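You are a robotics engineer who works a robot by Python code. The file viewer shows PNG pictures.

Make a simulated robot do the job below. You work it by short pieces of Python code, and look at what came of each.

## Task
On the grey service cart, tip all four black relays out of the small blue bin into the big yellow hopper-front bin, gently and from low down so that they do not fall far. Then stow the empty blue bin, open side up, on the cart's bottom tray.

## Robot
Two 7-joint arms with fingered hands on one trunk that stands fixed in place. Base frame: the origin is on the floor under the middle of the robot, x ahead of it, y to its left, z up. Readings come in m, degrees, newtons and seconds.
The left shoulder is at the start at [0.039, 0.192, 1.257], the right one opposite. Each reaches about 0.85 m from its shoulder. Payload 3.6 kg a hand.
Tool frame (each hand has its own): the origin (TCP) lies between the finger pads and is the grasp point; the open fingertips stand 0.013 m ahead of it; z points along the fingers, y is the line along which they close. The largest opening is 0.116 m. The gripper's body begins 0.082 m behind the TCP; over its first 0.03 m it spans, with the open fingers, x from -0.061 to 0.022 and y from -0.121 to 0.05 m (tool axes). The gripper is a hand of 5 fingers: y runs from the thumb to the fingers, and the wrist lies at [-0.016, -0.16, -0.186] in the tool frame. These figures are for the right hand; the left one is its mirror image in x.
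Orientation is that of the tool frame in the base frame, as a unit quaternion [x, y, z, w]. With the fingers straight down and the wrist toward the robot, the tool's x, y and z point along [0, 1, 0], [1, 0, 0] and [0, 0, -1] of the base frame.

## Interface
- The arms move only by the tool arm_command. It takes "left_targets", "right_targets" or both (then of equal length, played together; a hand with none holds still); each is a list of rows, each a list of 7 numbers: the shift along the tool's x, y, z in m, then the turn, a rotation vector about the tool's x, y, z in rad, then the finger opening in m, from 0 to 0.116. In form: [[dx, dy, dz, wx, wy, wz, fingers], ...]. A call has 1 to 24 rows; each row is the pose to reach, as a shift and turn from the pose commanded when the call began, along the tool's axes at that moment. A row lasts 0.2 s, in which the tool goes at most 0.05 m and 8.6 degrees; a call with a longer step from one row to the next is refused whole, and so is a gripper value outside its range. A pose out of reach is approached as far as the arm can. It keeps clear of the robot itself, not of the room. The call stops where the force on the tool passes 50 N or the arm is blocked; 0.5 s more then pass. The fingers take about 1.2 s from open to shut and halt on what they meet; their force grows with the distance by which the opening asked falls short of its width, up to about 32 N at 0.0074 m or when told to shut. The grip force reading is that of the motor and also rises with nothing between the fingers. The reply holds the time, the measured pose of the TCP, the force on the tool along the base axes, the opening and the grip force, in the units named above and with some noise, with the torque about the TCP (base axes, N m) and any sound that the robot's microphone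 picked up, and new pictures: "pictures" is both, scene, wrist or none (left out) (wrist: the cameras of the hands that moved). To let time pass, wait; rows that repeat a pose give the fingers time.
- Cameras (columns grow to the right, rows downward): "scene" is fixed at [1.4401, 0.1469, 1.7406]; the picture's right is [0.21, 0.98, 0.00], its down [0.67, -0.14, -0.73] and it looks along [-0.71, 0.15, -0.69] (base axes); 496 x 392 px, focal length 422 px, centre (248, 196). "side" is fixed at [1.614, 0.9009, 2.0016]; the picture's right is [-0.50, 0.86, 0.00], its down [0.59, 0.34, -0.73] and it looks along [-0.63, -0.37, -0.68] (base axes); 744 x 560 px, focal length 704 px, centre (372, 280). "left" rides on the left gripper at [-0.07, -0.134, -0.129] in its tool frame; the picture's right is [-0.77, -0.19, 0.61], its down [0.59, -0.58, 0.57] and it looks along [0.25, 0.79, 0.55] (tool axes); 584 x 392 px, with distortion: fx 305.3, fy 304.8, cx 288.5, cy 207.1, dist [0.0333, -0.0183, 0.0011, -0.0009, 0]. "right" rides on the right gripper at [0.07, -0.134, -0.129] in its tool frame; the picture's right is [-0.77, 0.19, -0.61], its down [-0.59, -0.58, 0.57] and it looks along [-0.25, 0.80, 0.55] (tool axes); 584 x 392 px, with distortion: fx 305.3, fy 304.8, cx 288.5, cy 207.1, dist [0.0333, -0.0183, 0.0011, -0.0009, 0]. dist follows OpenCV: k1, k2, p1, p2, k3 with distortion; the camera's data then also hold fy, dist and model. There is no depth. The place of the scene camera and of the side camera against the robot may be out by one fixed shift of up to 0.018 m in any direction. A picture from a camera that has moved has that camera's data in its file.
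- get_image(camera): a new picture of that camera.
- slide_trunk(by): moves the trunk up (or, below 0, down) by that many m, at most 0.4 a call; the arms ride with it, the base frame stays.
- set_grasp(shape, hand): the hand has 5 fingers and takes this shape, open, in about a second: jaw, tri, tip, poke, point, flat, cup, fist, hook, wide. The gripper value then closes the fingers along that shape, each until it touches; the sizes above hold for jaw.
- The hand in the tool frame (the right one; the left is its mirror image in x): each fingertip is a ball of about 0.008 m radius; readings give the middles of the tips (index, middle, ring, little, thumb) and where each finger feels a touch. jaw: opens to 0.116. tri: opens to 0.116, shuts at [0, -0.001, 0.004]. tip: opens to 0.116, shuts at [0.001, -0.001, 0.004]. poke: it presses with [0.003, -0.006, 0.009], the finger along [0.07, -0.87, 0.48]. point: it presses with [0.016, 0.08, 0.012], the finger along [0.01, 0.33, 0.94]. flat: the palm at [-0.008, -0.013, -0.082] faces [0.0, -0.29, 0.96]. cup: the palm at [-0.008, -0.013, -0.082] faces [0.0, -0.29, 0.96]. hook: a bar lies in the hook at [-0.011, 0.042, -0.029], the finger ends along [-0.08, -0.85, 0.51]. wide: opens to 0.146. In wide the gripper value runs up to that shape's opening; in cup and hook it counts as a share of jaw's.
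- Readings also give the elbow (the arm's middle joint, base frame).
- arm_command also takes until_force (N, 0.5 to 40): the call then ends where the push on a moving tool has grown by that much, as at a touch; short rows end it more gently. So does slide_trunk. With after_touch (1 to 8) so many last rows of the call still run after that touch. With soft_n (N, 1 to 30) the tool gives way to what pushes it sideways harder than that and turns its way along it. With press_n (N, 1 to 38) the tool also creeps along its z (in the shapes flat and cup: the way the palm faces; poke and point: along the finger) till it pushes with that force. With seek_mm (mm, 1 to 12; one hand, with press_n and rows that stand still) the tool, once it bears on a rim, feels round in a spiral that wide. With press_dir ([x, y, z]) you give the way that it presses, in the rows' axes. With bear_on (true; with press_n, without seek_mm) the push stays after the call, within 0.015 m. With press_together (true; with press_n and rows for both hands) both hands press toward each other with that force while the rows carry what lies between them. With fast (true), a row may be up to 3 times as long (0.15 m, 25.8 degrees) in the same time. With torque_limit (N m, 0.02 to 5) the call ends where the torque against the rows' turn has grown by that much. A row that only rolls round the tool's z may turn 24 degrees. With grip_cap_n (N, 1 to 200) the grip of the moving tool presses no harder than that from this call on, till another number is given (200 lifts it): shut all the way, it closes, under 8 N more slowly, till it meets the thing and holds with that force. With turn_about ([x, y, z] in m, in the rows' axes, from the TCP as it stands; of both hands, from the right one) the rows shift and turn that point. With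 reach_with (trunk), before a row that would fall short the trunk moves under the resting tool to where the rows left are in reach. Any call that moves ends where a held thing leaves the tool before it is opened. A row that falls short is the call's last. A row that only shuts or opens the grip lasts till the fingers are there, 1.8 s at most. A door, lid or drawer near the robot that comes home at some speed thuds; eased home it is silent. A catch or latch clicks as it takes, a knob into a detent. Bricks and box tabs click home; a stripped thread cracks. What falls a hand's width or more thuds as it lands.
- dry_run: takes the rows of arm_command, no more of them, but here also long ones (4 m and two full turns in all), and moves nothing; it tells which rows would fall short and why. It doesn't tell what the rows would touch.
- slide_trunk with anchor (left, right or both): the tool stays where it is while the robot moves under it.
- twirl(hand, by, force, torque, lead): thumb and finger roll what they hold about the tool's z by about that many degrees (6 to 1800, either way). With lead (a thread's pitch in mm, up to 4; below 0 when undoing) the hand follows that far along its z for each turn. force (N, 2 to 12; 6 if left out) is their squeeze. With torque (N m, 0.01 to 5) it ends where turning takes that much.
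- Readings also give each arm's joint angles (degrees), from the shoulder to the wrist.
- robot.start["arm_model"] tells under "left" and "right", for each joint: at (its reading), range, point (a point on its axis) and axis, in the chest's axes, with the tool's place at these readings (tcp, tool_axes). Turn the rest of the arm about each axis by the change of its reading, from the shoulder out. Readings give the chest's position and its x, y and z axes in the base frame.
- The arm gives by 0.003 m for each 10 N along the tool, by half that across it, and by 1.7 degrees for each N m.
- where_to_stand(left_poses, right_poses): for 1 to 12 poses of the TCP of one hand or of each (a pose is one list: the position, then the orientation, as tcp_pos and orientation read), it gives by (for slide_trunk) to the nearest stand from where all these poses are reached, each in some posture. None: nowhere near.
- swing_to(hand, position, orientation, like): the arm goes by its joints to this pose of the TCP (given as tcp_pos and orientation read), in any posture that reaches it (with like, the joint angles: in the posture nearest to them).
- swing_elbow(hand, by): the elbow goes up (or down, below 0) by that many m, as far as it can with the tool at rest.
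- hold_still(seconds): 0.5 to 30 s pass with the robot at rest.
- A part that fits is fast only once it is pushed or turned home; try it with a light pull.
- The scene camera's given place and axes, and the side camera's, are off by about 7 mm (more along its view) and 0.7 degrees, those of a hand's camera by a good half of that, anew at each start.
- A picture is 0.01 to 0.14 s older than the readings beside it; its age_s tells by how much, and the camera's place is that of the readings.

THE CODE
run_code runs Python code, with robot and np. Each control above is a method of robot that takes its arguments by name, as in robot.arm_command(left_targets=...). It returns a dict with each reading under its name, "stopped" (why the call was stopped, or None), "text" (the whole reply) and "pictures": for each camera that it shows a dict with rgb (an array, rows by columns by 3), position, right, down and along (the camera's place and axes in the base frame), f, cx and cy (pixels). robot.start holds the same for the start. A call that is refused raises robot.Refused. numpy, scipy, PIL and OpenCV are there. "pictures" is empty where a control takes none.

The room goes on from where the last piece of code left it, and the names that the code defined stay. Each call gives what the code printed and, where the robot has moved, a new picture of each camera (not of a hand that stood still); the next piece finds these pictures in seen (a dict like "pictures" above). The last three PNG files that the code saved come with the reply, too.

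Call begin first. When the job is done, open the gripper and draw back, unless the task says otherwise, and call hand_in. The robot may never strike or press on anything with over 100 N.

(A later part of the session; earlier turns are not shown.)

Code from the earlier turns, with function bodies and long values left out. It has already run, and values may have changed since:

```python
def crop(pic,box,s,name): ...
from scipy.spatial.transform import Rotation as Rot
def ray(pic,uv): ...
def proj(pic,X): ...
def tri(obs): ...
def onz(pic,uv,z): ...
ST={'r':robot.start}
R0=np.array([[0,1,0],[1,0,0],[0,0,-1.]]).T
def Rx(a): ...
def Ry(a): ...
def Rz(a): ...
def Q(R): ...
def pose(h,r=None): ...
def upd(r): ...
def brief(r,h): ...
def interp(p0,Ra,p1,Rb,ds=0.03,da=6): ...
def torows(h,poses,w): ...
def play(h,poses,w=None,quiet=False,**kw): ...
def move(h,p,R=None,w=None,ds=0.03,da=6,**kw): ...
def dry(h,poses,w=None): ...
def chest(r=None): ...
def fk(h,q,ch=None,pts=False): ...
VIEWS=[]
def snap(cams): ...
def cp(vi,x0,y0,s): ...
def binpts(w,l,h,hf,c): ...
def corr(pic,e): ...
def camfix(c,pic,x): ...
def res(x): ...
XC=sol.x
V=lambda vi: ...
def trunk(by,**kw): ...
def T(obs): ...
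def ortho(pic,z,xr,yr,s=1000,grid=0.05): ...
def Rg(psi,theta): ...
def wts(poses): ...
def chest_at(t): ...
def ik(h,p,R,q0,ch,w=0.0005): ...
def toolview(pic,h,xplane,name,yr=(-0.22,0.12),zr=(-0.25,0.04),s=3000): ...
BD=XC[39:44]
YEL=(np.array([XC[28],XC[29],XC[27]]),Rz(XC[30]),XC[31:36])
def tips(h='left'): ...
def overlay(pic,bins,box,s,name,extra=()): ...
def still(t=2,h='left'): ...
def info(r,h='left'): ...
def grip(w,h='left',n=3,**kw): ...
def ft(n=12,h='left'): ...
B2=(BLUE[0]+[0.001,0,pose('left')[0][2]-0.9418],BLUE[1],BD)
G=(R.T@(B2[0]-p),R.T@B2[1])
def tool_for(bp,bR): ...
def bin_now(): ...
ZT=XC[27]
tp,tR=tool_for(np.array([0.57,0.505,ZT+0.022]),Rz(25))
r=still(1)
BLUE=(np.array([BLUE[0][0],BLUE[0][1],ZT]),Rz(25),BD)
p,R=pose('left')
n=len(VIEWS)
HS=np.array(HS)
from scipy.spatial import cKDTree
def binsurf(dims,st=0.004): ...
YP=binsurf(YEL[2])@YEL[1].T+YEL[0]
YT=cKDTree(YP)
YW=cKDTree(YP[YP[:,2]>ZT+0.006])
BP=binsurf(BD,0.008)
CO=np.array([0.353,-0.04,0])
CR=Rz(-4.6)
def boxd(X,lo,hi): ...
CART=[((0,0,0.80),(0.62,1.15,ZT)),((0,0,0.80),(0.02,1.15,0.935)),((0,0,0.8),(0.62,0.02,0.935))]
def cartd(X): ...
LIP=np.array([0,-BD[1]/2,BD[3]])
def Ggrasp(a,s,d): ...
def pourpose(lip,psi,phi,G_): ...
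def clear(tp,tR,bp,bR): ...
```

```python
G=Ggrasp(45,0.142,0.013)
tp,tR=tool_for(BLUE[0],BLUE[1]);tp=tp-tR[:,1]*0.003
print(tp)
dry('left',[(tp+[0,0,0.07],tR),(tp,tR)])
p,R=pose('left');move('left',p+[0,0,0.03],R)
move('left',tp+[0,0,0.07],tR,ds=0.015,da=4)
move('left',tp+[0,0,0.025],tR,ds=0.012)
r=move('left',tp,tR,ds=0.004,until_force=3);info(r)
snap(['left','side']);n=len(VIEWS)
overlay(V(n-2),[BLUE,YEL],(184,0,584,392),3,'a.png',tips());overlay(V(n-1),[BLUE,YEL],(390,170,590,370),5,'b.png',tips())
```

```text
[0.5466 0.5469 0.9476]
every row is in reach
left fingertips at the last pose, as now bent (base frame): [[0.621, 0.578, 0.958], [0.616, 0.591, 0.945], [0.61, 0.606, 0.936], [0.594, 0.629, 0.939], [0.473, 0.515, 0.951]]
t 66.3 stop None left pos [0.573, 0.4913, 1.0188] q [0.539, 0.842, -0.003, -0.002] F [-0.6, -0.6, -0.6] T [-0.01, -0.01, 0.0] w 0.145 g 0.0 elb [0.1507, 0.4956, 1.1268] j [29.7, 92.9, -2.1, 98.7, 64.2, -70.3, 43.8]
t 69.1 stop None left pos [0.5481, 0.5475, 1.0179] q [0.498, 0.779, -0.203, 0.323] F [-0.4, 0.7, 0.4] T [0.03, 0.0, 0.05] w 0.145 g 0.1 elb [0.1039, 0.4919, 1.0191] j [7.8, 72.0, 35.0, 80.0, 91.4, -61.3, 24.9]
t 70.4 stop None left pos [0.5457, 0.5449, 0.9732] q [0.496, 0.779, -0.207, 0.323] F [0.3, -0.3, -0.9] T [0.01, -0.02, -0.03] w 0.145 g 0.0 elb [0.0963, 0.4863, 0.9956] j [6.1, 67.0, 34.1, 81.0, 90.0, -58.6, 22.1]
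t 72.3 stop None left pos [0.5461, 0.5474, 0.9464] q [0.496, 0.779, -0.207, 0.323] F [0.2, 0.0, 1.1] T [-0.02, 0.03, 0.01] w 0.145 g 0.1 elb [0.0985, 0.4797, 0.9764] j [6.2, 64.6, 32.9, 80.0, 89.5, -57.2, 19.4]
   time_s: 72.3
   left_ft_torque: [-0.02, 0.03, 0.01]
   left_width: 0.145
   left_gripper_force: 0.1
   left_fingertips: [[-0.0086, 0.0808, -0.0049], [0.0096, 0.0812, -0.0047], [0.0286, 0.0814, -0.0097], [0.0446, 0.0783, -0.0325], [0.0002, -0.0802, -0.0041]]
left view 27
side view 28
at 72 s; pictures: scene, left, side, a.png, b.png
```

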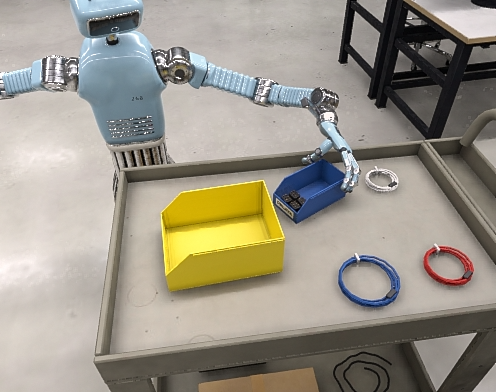

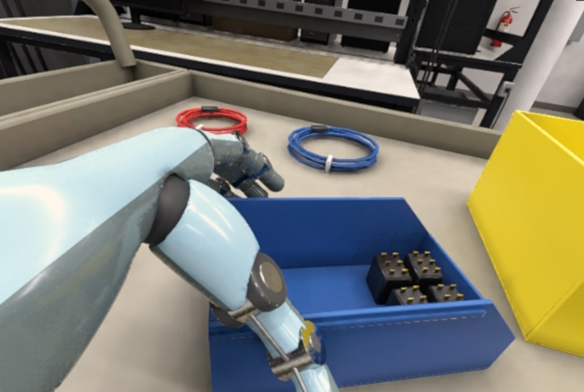

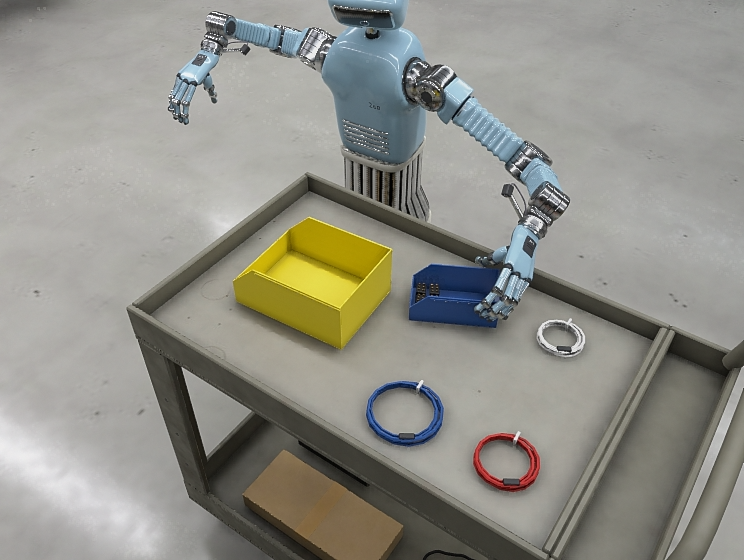

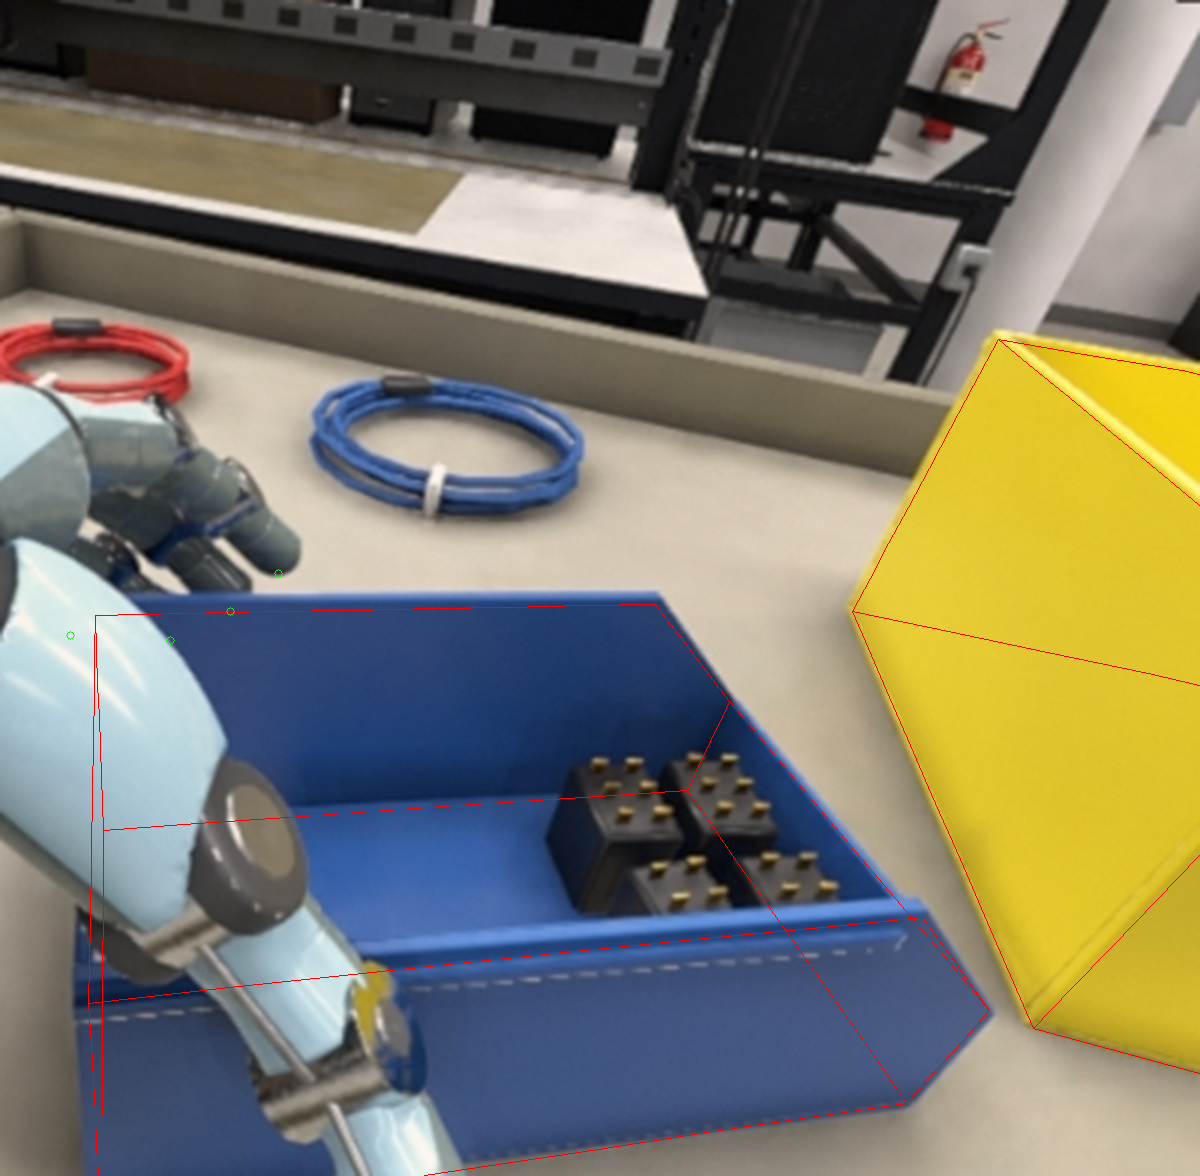

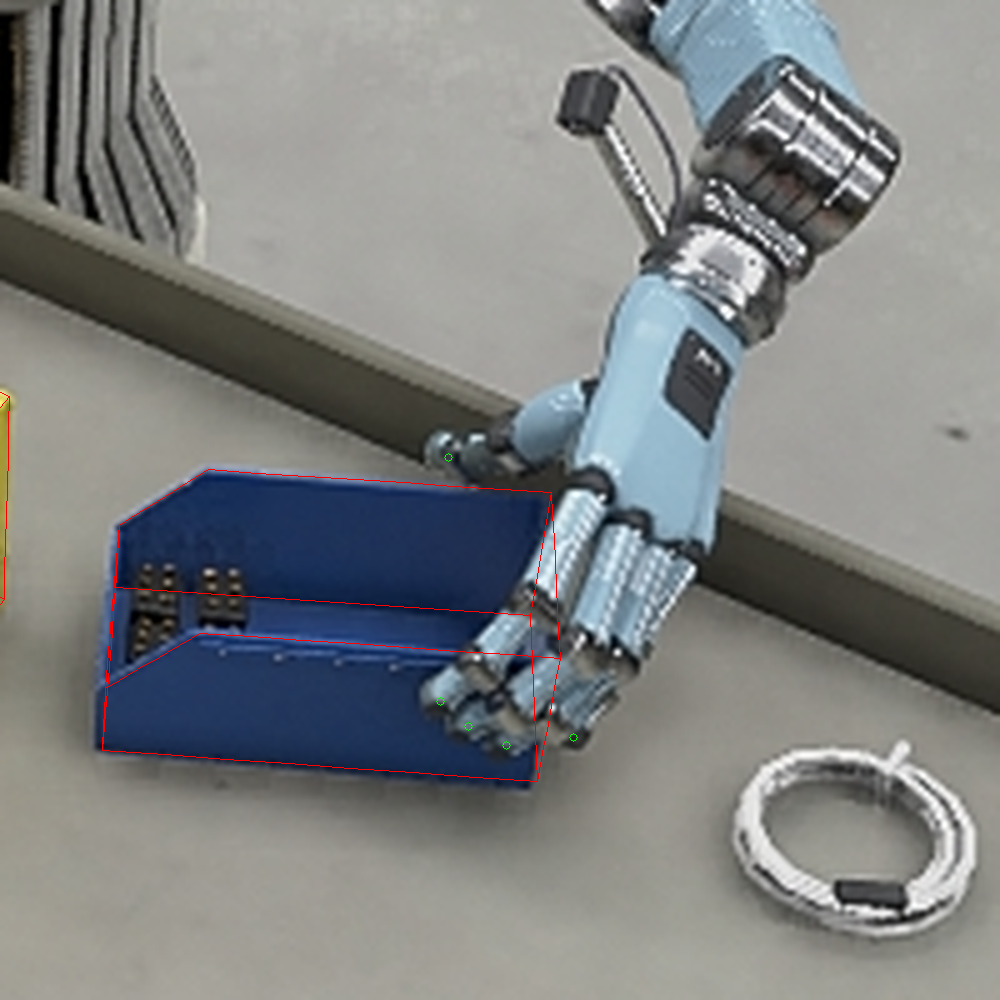

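```python
r=move('left',tp-[0,0,0.003],tR,ds=0.002,until_force=3);info(r)
grip(0.122,n=2)
r=grip(0.09,n=4,grip_cap_n=15)
r=grip(0.085,n=4,grip_cap_n=30)
snap(['left','side']);n=len(VIEWS)
overlay(V(n-2),[BLUE,YEL],(184,0,584,392),3,'a.png',tips());overlay(V(n-1),[BLUE,YEL],(390,170,590,370),5,'b.png',tips())
```

```text
t 72.8 stop None left pos [0.5465, 0.5444, 0.9457] q [0.498, 0.78, -0.202, 0.321] F [0.6, -0.7, 0.0] T [0.01, -0.01, 0.03] w 0.145 g 0.1 elb [0.0968, 0.48, 0.9794] j [6.0, 64.4, 32.9, 80.4, 89.2, -56.8, 19.3]
   time_s: 72.8
   left_ft_torque: [0.01, -0.01, 0.03]
   left_width: 0.145
   left_gripper_force: 0.1
   left_fingertips: [[-0.0086, 0.0808, -0.0049], [0.0096, 0.0812, -0.0047], [0.0286, 0.0814, -0.0097], [0.0446, 0.0783, -0.0325], [0.0002, -0.0802, -0.0041]]
t 74.4 stop None left pos [0.5464, 0.5446, 0.9455] q [0.498, 0.78, -0.202, 0.321] F [0.3, -0.3, -0.2] T [0.03, 0.0, -0.01] w 0.122 g 0.1 elb [0.0968, 0.48, 0.9794] j [5.9, 64.4, 32.9, 80.3, 89.2, -56.9, 19.3]
   time_s: 74.4
   left_mean force: [-0.19, -0.09, 0.01]
   left_ft_torque: [0.03, 0.0, -0.01]
   left_width: 0.122
   left_gripper_force: 0.1
   left_fingertips: [[-0.0078, 0.0663, 0.0029], [0.01, 0.0675, 0.0029], [0.0282, 0.0705, -0.002], [0.0442, 0.069, -0.0226], [0.0003, -0.0681, 0.004]]
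t 76.0 stop None left pos [0.5467, 0.5446, 0.9453] q [0.497, 0.78, -0.203, 0.32] F [0.9, 0.4, 0.4] T [0.07, 0.0, 0.04] w 0.0993 g 15.4 elb [0.0968, 0.48, 0.9794] j [5.9, 64.5, 32.8, 80.4, 89.0, -56.8, 19.4]
   time_s: 76.0
   left_mean force: [0.17, 0.2, 0.04]
   left_ft_torque: [0.07, 0.0, 0.04]
   left_width: 0.0993
   left_gripper_force: 15.4
   left_fingertips: [[-0.0091, 0.056, 0.0042], [0.0098, 0.0569, 0.0045], [0.0287, 0.0567, -0.0002], [0.0433, 0.0614, -0.0162], [0.0003, -0.0597, 0.0042]]
   left_touch: [[-0.0087, 0.0511, 0.0035], [0.01, 0.0503, 0.0034], [0.0278, 0.0513, -0.0002], -, [0.0004, -0.0542, 0.0039]]
t 77.0 stop None left pos [0.5462, 0.5445, 0.9455] q [0.498, 0.78, -0.204, 0.32] F [0.0, -2.1, -0.5] T [0.05, 0.06, -0.02] w 0.0997 g 30.3 elb [0.0968, 0.48, 0.9794] j [5.9, 64.5, 32.9, 80.4, 89.1, -56.9, 19.3]
   time_s: 77.0
   left_mean force: [0.04, -0.51, 0.07]
   left_ft_torque: [0.05, 0.06, -0.02]
   left_width: 0.0997
   left_gripper_force: 30.3
   left_fingertips: [[-0.0091, 0.056, 0.0042], [0.0098, 0.0569, 0.0045], [0.0287, 0.0567, -0.0002], [0.0446, 0.0611, -0.0162], [0.0, -0.0596, 0.0037]]
   left_touch: [[-0.0087, 0.052, 0.0033], [0.0098, 0.0518, 0.004], [0.0276, 0.0522, -0.0005], [0.0421, 0.0522, -0.0224], [0.0003, -0.0526, 0.005]]
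left view 29
side view 30
at 77 s; pictures: scene, left, side, a.png, b.png
```

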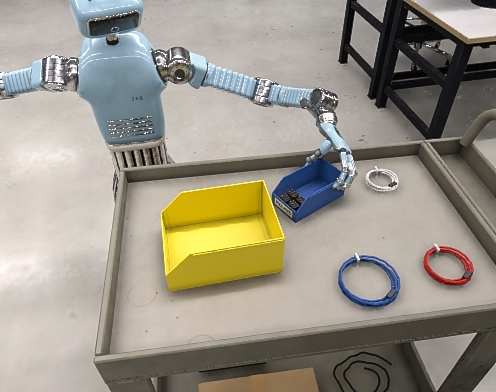

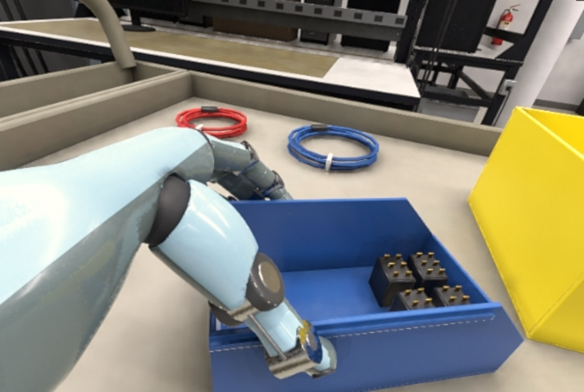

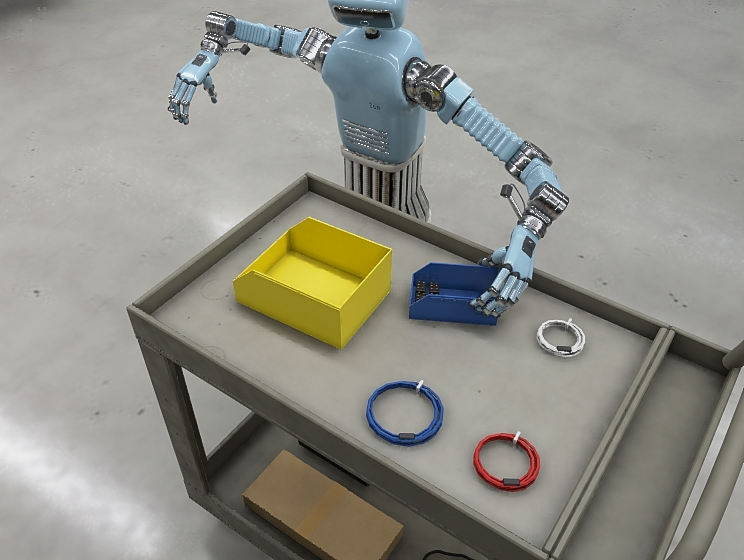

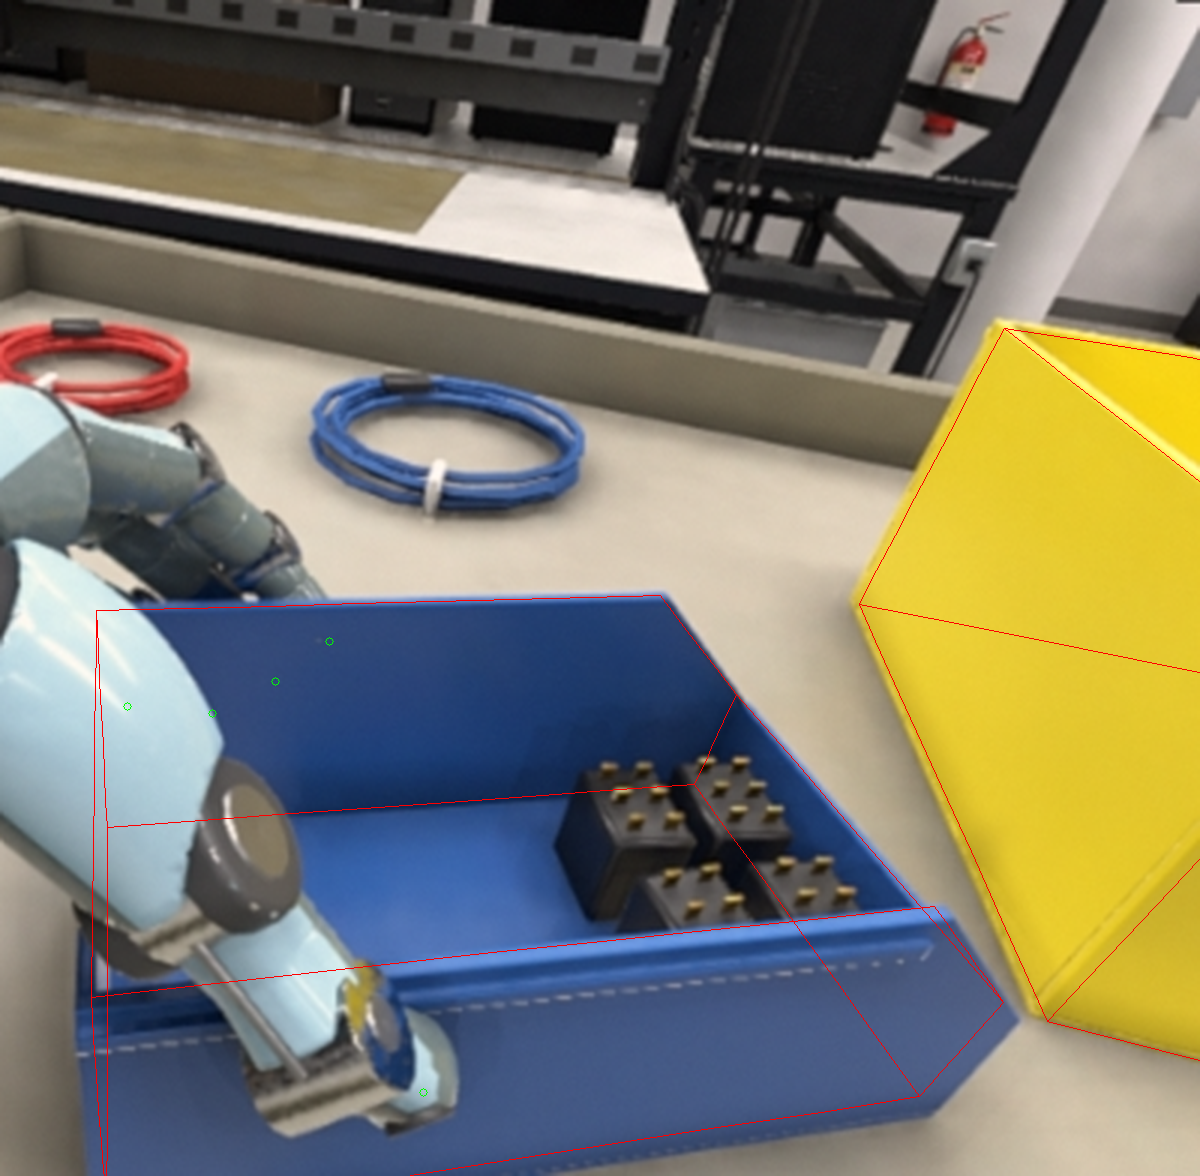

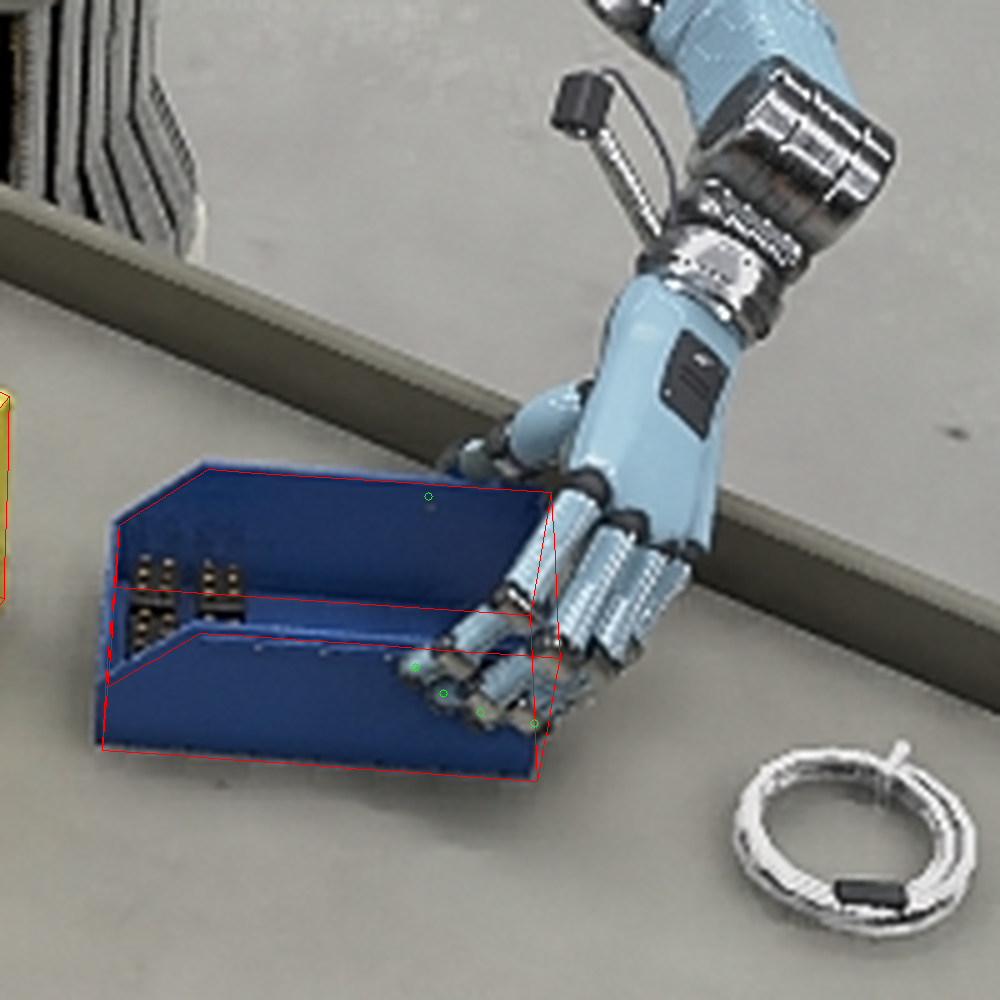

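```python
p,R=pose('left')
Bc=BLUE[0]-R[:,1]*((BLUE[0]-p)@R[:,1]+0.0004)
G=(R.T@(Bc-p),R.T@BLUE[1])
r=move('left',p+[0,0,0.02],R,ds=0.004);info(r)
snap(['left']);overlay(V(len(VIEWS)-1),[bin_now()],(184,100,584,392),3,'a.png')
r=ft(10);info(r)
snap(['left']);overlay(V(len(VIEWS)-1),[bin_now()],(184,100,584,392),3,'b.png')
```

```text
t 78.6 stop None left pos [0.5464, 0.5475, 0.9673] q [0.498, 0.781, -0.201, 0.32] F [-0.4, 0.7, -2.4] T [0.17, 0.07, 0.01] w 0.0997 g 30.0 elb [0.0974, 0.4815, 0.9885] j [6.4, 66.7, 33.6, 80.6, 89.3, -58.3, 21.1]
   time_s: 78.6
   left_ft_torque: [0.17, 0.07, 0.01]
   left_width: 0.0997
   left_gripper_force: 30.0
   left_fingertips: [[-0.0091, 0.056, 0.0042], [0.0098, 0.0569, 0.0045], [0.0287, 0.0567, -0.0002], [0.0435, 0.061, -0.0178], [0.0, -0.0596, 0.0037]]
   left_touch: [[-0.009, 0.0516, 0.0034], [0.0099, 0.0525, 0.0036], [0.0276, 0.0519, -0.0008], [0.043, 0.0526, -0.0234], [0.0002, -0.0533, 0.0038]]
left view 31
F [-0.084  0.108 -2.438] T [0.162 0.078 0.005] +- [0.0049 0.0056 0.0032]
   time_s: 83.7
   left_mean force: [-0.15, 0.34, -2.45]
   left_ft_torque: [0.14, 0.09, 0.0]
   left_width: 0.0997
   left_gripper_force: 29.8
   left_fingertips: [[-0.0091, 0.056, 0.0042], [0.0098, 0.0569, 0.0045], [0.0269, 0.0576, -0.0009], [0.0442, 0.0607, -0.0178], [-0.0013, -0.0592, 0.0041]]
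   left_touch: [[-0.0091, 0.0517, 0.0035], [0.0098, 0.0522, 0.0048], [0.0267, 0.0517, -0.0006], [0.0429, 0.0519, -0.0232], [-0.0001, -0.0536, 0.0047]]
left view 32
at 84 s; pictures: scene, left, side, a.png, b.png
```

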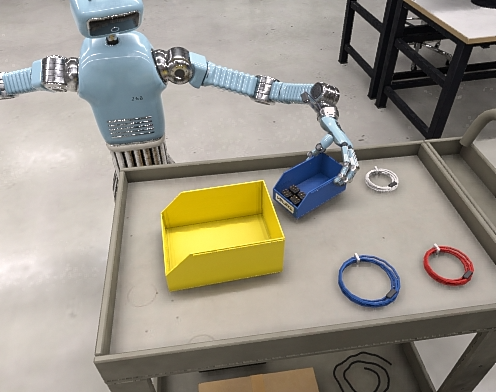

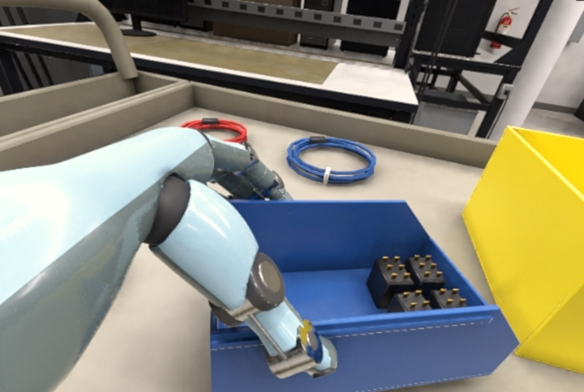

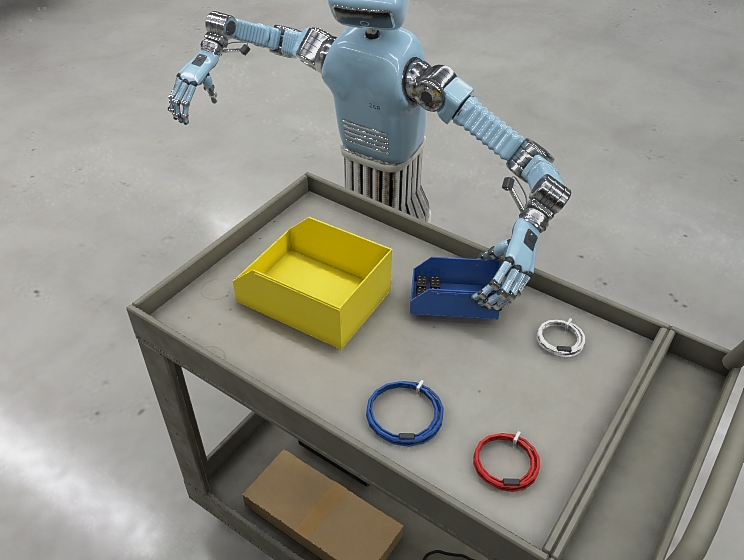

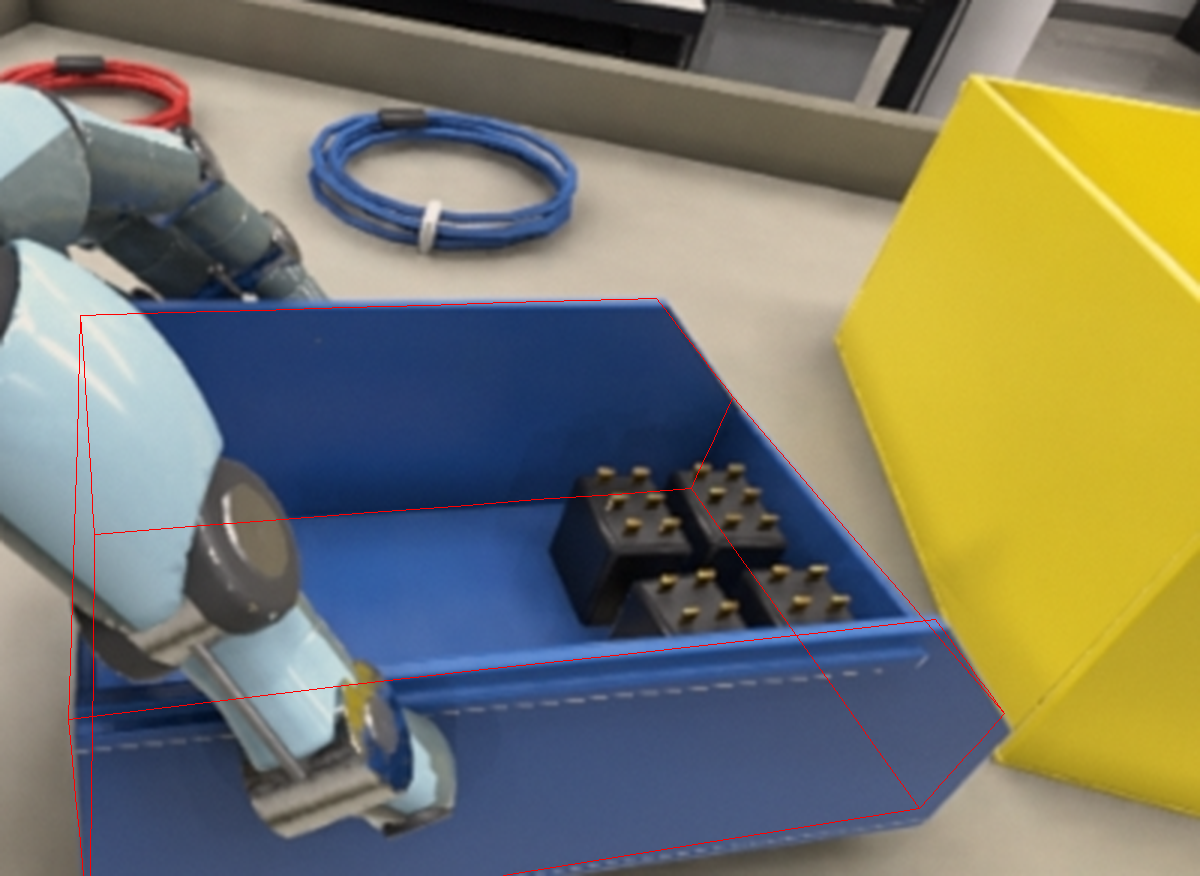

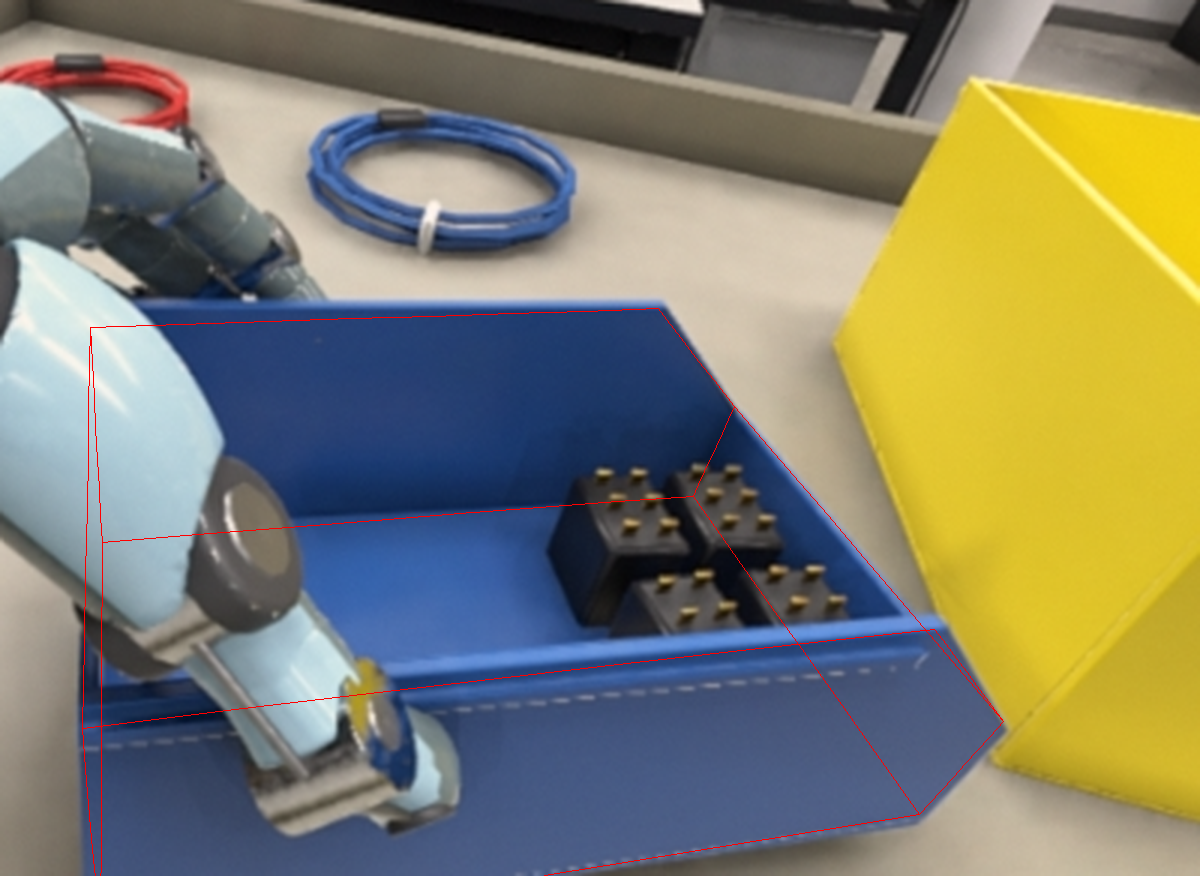

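```python
def lip_now():
    bp,bR,_=bin_now();e=Rot.from_matrix(bR).as_euler('ZXY',degrees=True)
    phi=np.degrees(np.arctan2(bR[2,1],bR[2,2]));psi=np.degrees(np.arctan2(bR[1,0],bR[0,0]))
    return bp+bR@LIP,psi,phi
print(lip_now())
l0,psi0,phi0=lip_now()
PSI=-12
PATH=[([l0[0],l0[1],1.0],25,2),([l0[0],l0[1],1.08],22,8),([0.68,0.30,1.08],5,15),([0.70,0.20,1.07],PSI,25),([0.70,0.20,0.99],PSI,42),([0.703,0.205,0.945],PSI,60),([0.705,0.215,0.925],PSI,75),([0.705,0.225,0.91],PSI,90),([0.705,0.23,0.905],PSI,105),([0.705,0.235,0.905],PSI,120),([0.705,0.245,0.912],PSI,132),([0.705,0.255,0.925],PSI,142)]
q=np.array(ST['r']['left_joint angles'])
for l,ps,ph in PATH:
    x=pourpose(l,ps,ph,G);q,e=ik('left',x[0],x[1],q,chest());pts=fk('left',q,pts=True)[2]
    arm=np.r_[np.linspace(pts[1],pts[3],8),np.linspace(pts[3],pts[5],8)]
    print(l,ps,ph,x[0],np.round(clear(*x),3),q.round(0),round(e,4),'arm',round(cartd(arm).min()-0.045,3))
dry('left',[pourpose(l,ps,ph,G)[:2] for l,ps,ph in PATH])
```

```text
(array([0.6074, 0.4198, 0.9439]), np.float64(25.102884707664163), np.float64(-0.3286267798931145))
[np.float64(0.6073834156401857), np.float64(0.4197616497780185), 1.0] 25 2 [0.549  0.546  1.0271] [0.182 0.109 0.052] [  9.  74.  34.  80.  90. -62.  26.] 0.0 arm 0.175
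[np.float64(0.6073834156401857), np.float64(0.4197616497780185), 1.08] 22 8 [0.557  0.5456 1.1215] [0.21  0.193 0.068] [ 24.  87.  24.  71.  94. -71.  24.] 0.0 arm 0.244
[0.68, 0.3, 1.08] 5 15 [0.6692 0.429  1.1377] [0.134 0.226 0.045] [ 72.  70.  -4.  55.  78. -82.  11.] 0.0 arm 0.172
[0.7, 0.2, 1.07] -12 25 [0.7249 0.3148 1.1493] [0.12  0.242 0.059] [ 92.  56. -14.  40.  72. -84.  -6.] 0.0 arm 0.189
[0.7, 0.2, 0.99] -12 42 [0.719  0.2871 1.1002] [0.081 0.201 0.038] [ 79.  57. -18.  67.  64. -81.   4.] 0.0 arm 0.14
[0.703, 0.205, 0.945] -12 60 [0.714  0.2546 1.0773] [0.063 0.177 0.035] [ 78.  56. -27.  83.  50. -83.  10.] 0.0 arm 0.127
[0.705, 0.215, 0.925] -12 75 [0.7085 0.2294 1.066 ] [0.055 0.163 0.037] [ 79.  54. -35.  91.  38. -87.  13.] 0.0 arm 0.122
[0.705, 0.225, 0.91] -12 90 [0.7008 0.2032 1.05  ] [0.048 0.146 0.042] [ 81.  50. -45.  97.  25. -93.  14.] 0.0 arm 0.114
[0.705, 0.23, 0.905] -12 105 [0.6934 0.1735 1.0345] [0.037 0.114 0.043] [ 83.  44. -56.  98.  13. -99.  13.] 0.0 arm 0.105
[0.705, 0.235, 0.905] -12 120 [0.6869 0.1476 1.0151] [0.016 0.059 0.037] [  84.   38.  -68.   96.    2. -103.   12.] 0.0 arm 0.094
[0.705, 0.245, 0.912] -12 132 [0.6825 0.1371 1.0012] [0.01  0.029 0.032] [  85.   35.  -77.   93.   -5. -106.   10.] 0.0 arm 0.048
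[0.705, 0.255, 0.925] -12 142 [0.6797 0.1336 0.9937] [ 0.007 -0.002  0.028] [  85.   33.  -83.   91.  -11. -107.    7.] 0.0 arm 0.008
every row is in reach
left fingertips at the last pose, as now bent (base frame): [[0.735, 0.128, 0.985], [0.736, 0.126, 1.003], [0.735, 0.118, 1.02], [0.734, 0.1, 1.034], [0.623, 0.151, 0.993]]
at 84 s; pictures: scene, side
```

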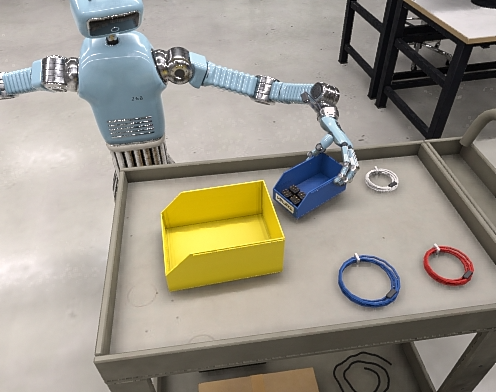

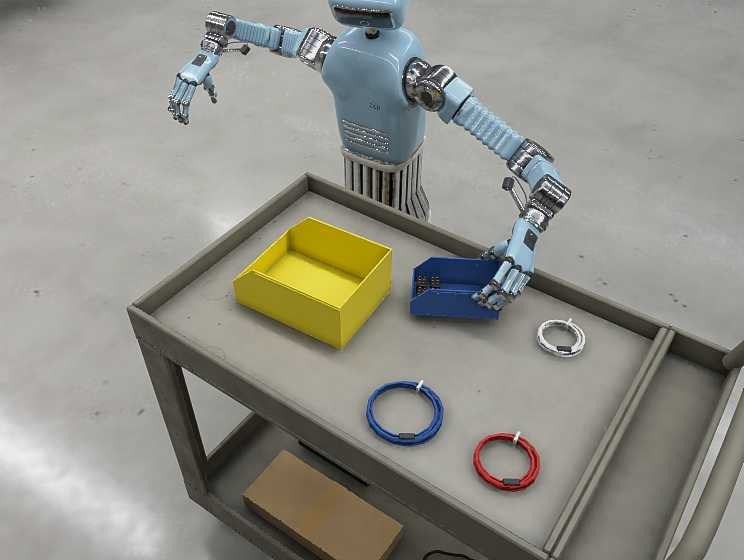

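```python
def lip_path(ways,ds=0.012,da=3):
    l,ps,ph=lip_now();cur=np.r_[l,ps,ph];out=[]
    for l,ps,ph in ways:
        t=np.r_[l,ps,ph];n=int(np.ceil(max(np.linalg.norm(t[:3]-cur[:3])/ds,np.hypot(*(t[3:]-cur[3:]))/da,1)))
        for i in range(1,n+1):
            c=cur+(t-cur)*i/n;out.append(pourpose(c[:3],c[3],c[4],G))
        cur=t
    return out
def go_lip(ways,ds=0.012,da=3,minc=0.006,**kw):
    path=lip_path(ways,ds,da);cl=np.array([clear(*x) for x in path]).min(0);print('min clearance',cl)
    assert cl.min()>minc
    r=play('left',[x[:2] for x in path],**kw);print('lip',lip_now());return r
def look(box=(184,0,584,392)):
    snap(['left','side','scene']);n=len(VIEWS)
    overlay(V(n-3),[bin_now()],box,2.5,'a.png');overlay(V(n-2),[],(215,130,455,360),4,'b.png');overlay(V(n-1),[],(130,110,330,300),4.5,'c.png')
r=go_lip(PATH[:2],ds=0.014)
r=go_lip([([0.67,0.30,1.08],8,13),([0.69,0.20,1.07],0,22)],ds=0.014);info(r)
look()
```

```text
min clearance [0.1813 0.0603 0.0516]
t 86.3 stop None left pos [0.5535, 0.5442, 1.1237] q [0.529, 0.789, -0.176, 0.259] F [-0.5, -1.2, -2.4] T [0.13, 0.05, 0.04] w 0.0998 g 30.6 elb [0.1344, 0.5014, 1.1115] j [21.1, 89.0, 25.7, 71.2, 96.2, -70.0, 24.7]
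lip (array([0.6044, 0.4187, 1.082 ]), np.float64(22.353698532033622), np.float64(8.106538709018995))
min clearance [0.1094 0.1988 0.0351]
t 90.3 stop None left pos [0.6924, 0.3228, 1.1417] q [0.695, 0.692, -0.136, 0.139] F [0.2, 0.8, -3.1] T [0.16, -0.01, -0.02] w 0.0996 g 29.9 elb [0.2996, 0.4211, 1.131] j [78.2, 68.4, -19.1, 67.6, 78.5, -78.3, 21.0]
lip (array([0.6921, 0.2015, 1.0683]), np.float64(-0.08630867544671042), np.float64(22.165684462304196))
   time_s: 90.3
   left_ft_torque: [0.16, -0.01, -0.02]
   left_width: 0.0996
   left_gripper_force: 29.9
   left_fingertips: [[-0.0084, 0.0561, 0.0038], [0.0098, 0.0569, 0.0045], [0.0269, 0.0576, -0.0009], [0.0427, 0.0599, -0.0171], [-0.0014, -0.0587, 0.0031]]
   left_touch: [[-0.0077, 0.0516, 0.0039], [0.0093, 0.0526, 0.0042], [0.0274, 0.0517, -0.0019], [0.0429, 0.0524, -0.0242], [-0.0012, -0.0525, 0.0033]]
left view 33
side view 34
scene view 35
at 90 s; pictures: scene, left, side, a.png, b.png, c.png
```

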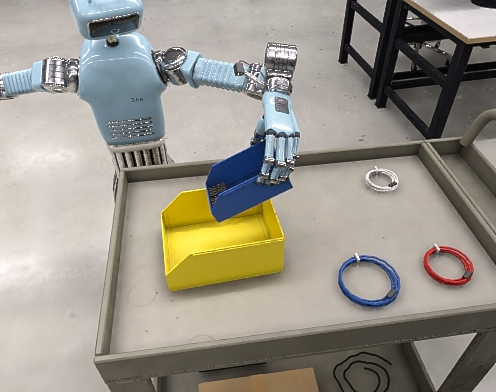

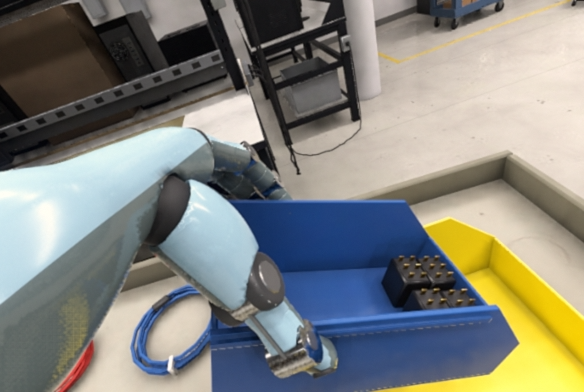

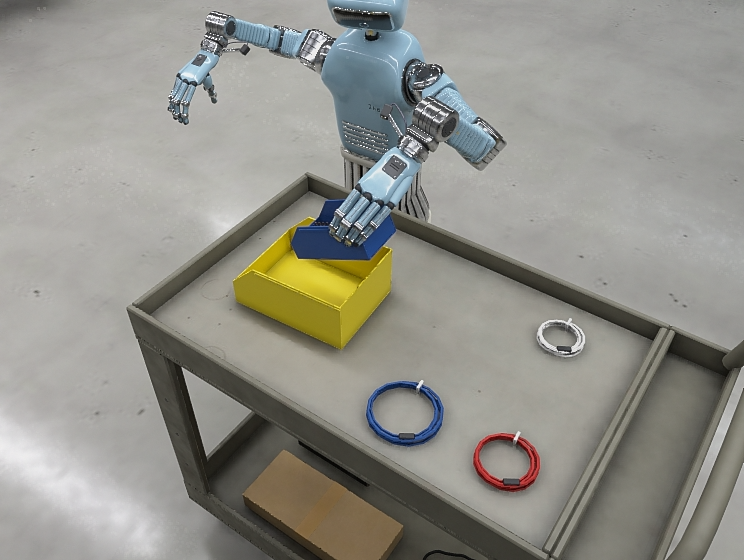

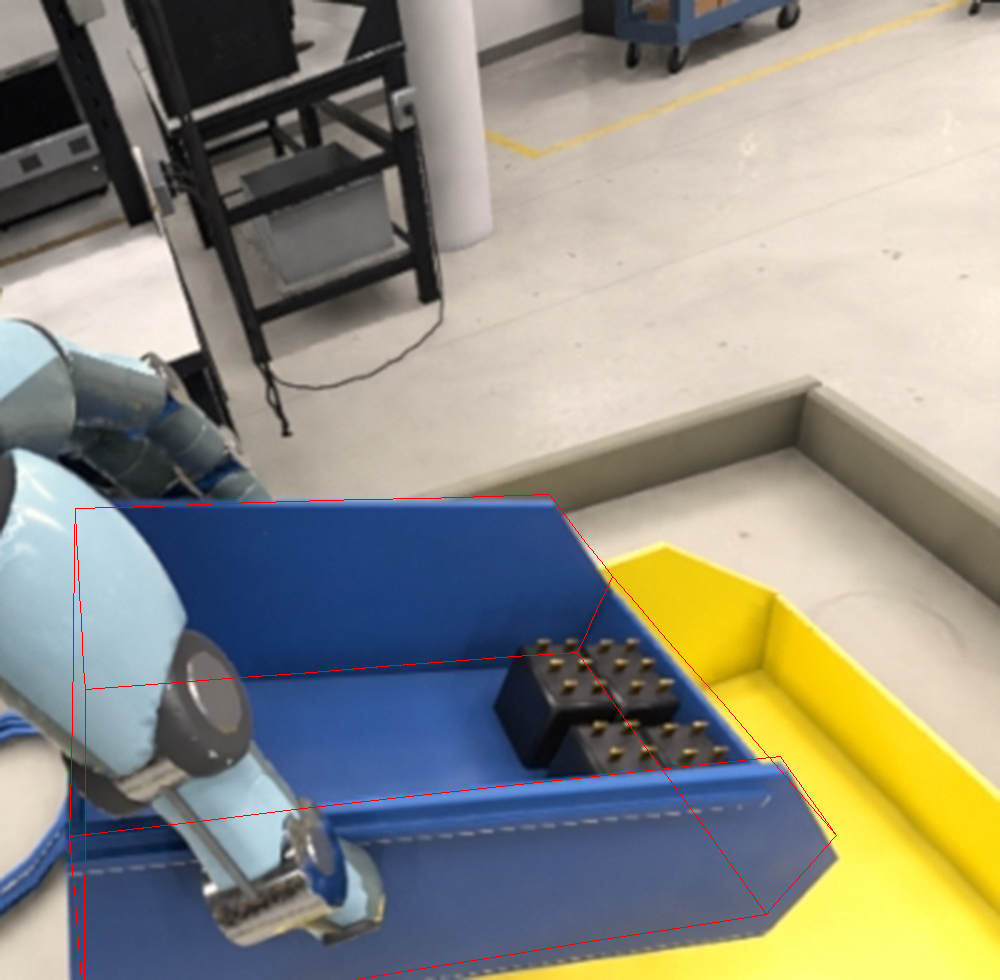

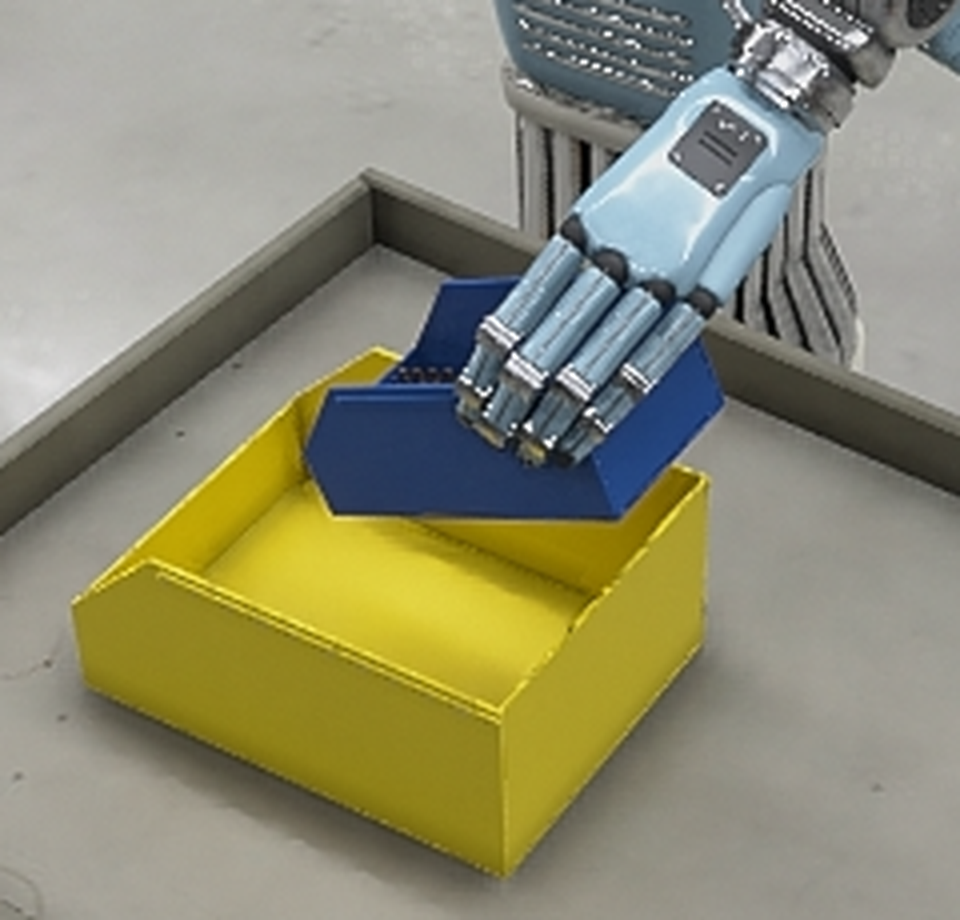

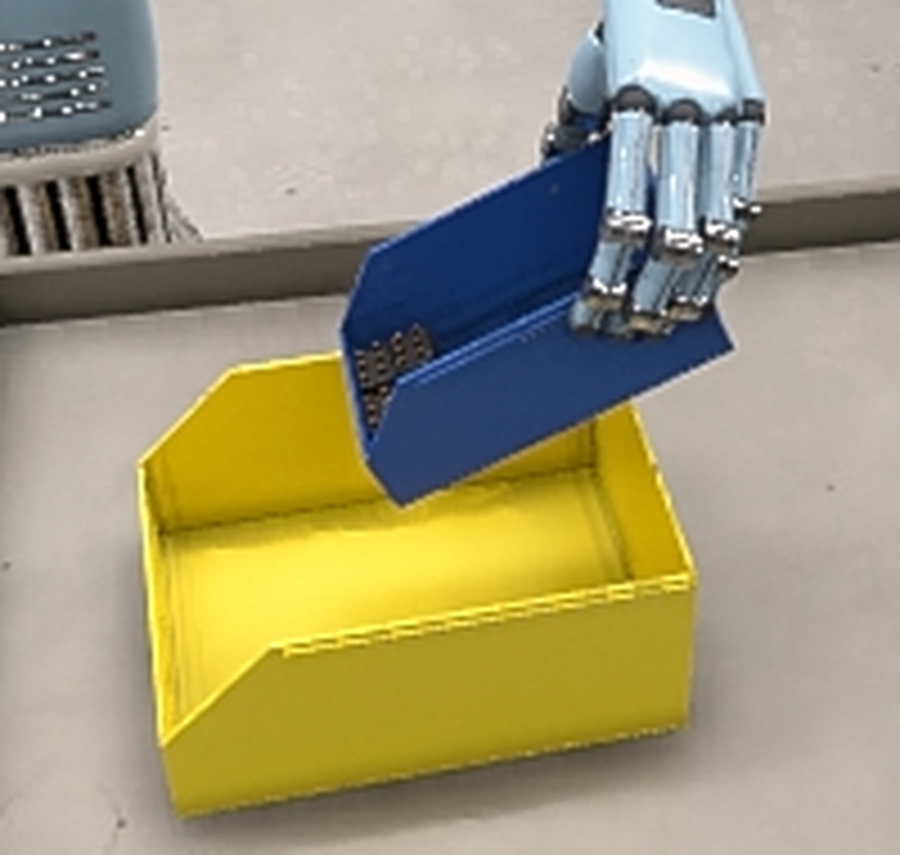

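```python
PSI=-8
r=go_lip([([0.70,0.20,0.99],PSI,42),([0.705,0.205,0.945],PSI,60),([0.708,0.215,0.922],PSI,75)],ds=0.008,da=2.5);info(r)
look()
```

```text
min clearance [0.0503 0.1603 0.038 ]
t 95.6 stop None left pos [0.7112, 0.2286, 1.0626] q [0.73, 0.632, 0.193, -0.173] F [0.1, -0.2, -2.0] T [-0.04, -0.01, 0.02] w 0.0995 g 29.9 elb [0.3489, 0.3602, 1.1253] j [83.8, 56.1, -45.0, 89.9, 40.2, -85.8, 20.8]
lip (array([0.7076, 0.2133, 0.9217]), np.float64(-8.044734238156156), np.float64(74.64295303773858))
   time_s: 95.6
   left_ft_torque: [-0.04, -0.01, 0.02]
   left_width: 0.0995
   left_gripper_force: 29.9
   left_fingertips: [[-0.0086, 0.0561, 0.004], [0.0098, 0.0569, 0.0045], [0.0283, 0.057, -0.0014], [0.0427, 0.0599, -0.0171], [-0.0001, -0.0587, 0.0041]]
   left_touch: [[-0.009, 0.0519, 0.0041], [0.0105, 0.052, 0.0037], [0.0289, 0.0521, -0.0002], [0.0436, 0.0525, -0.0236], [0.0001, -0.0534, 0.0044]]
left view 36
side view 37
scene view 38
at 96 s; pictures: scene, left, side, a.png, b.png, c.png
```

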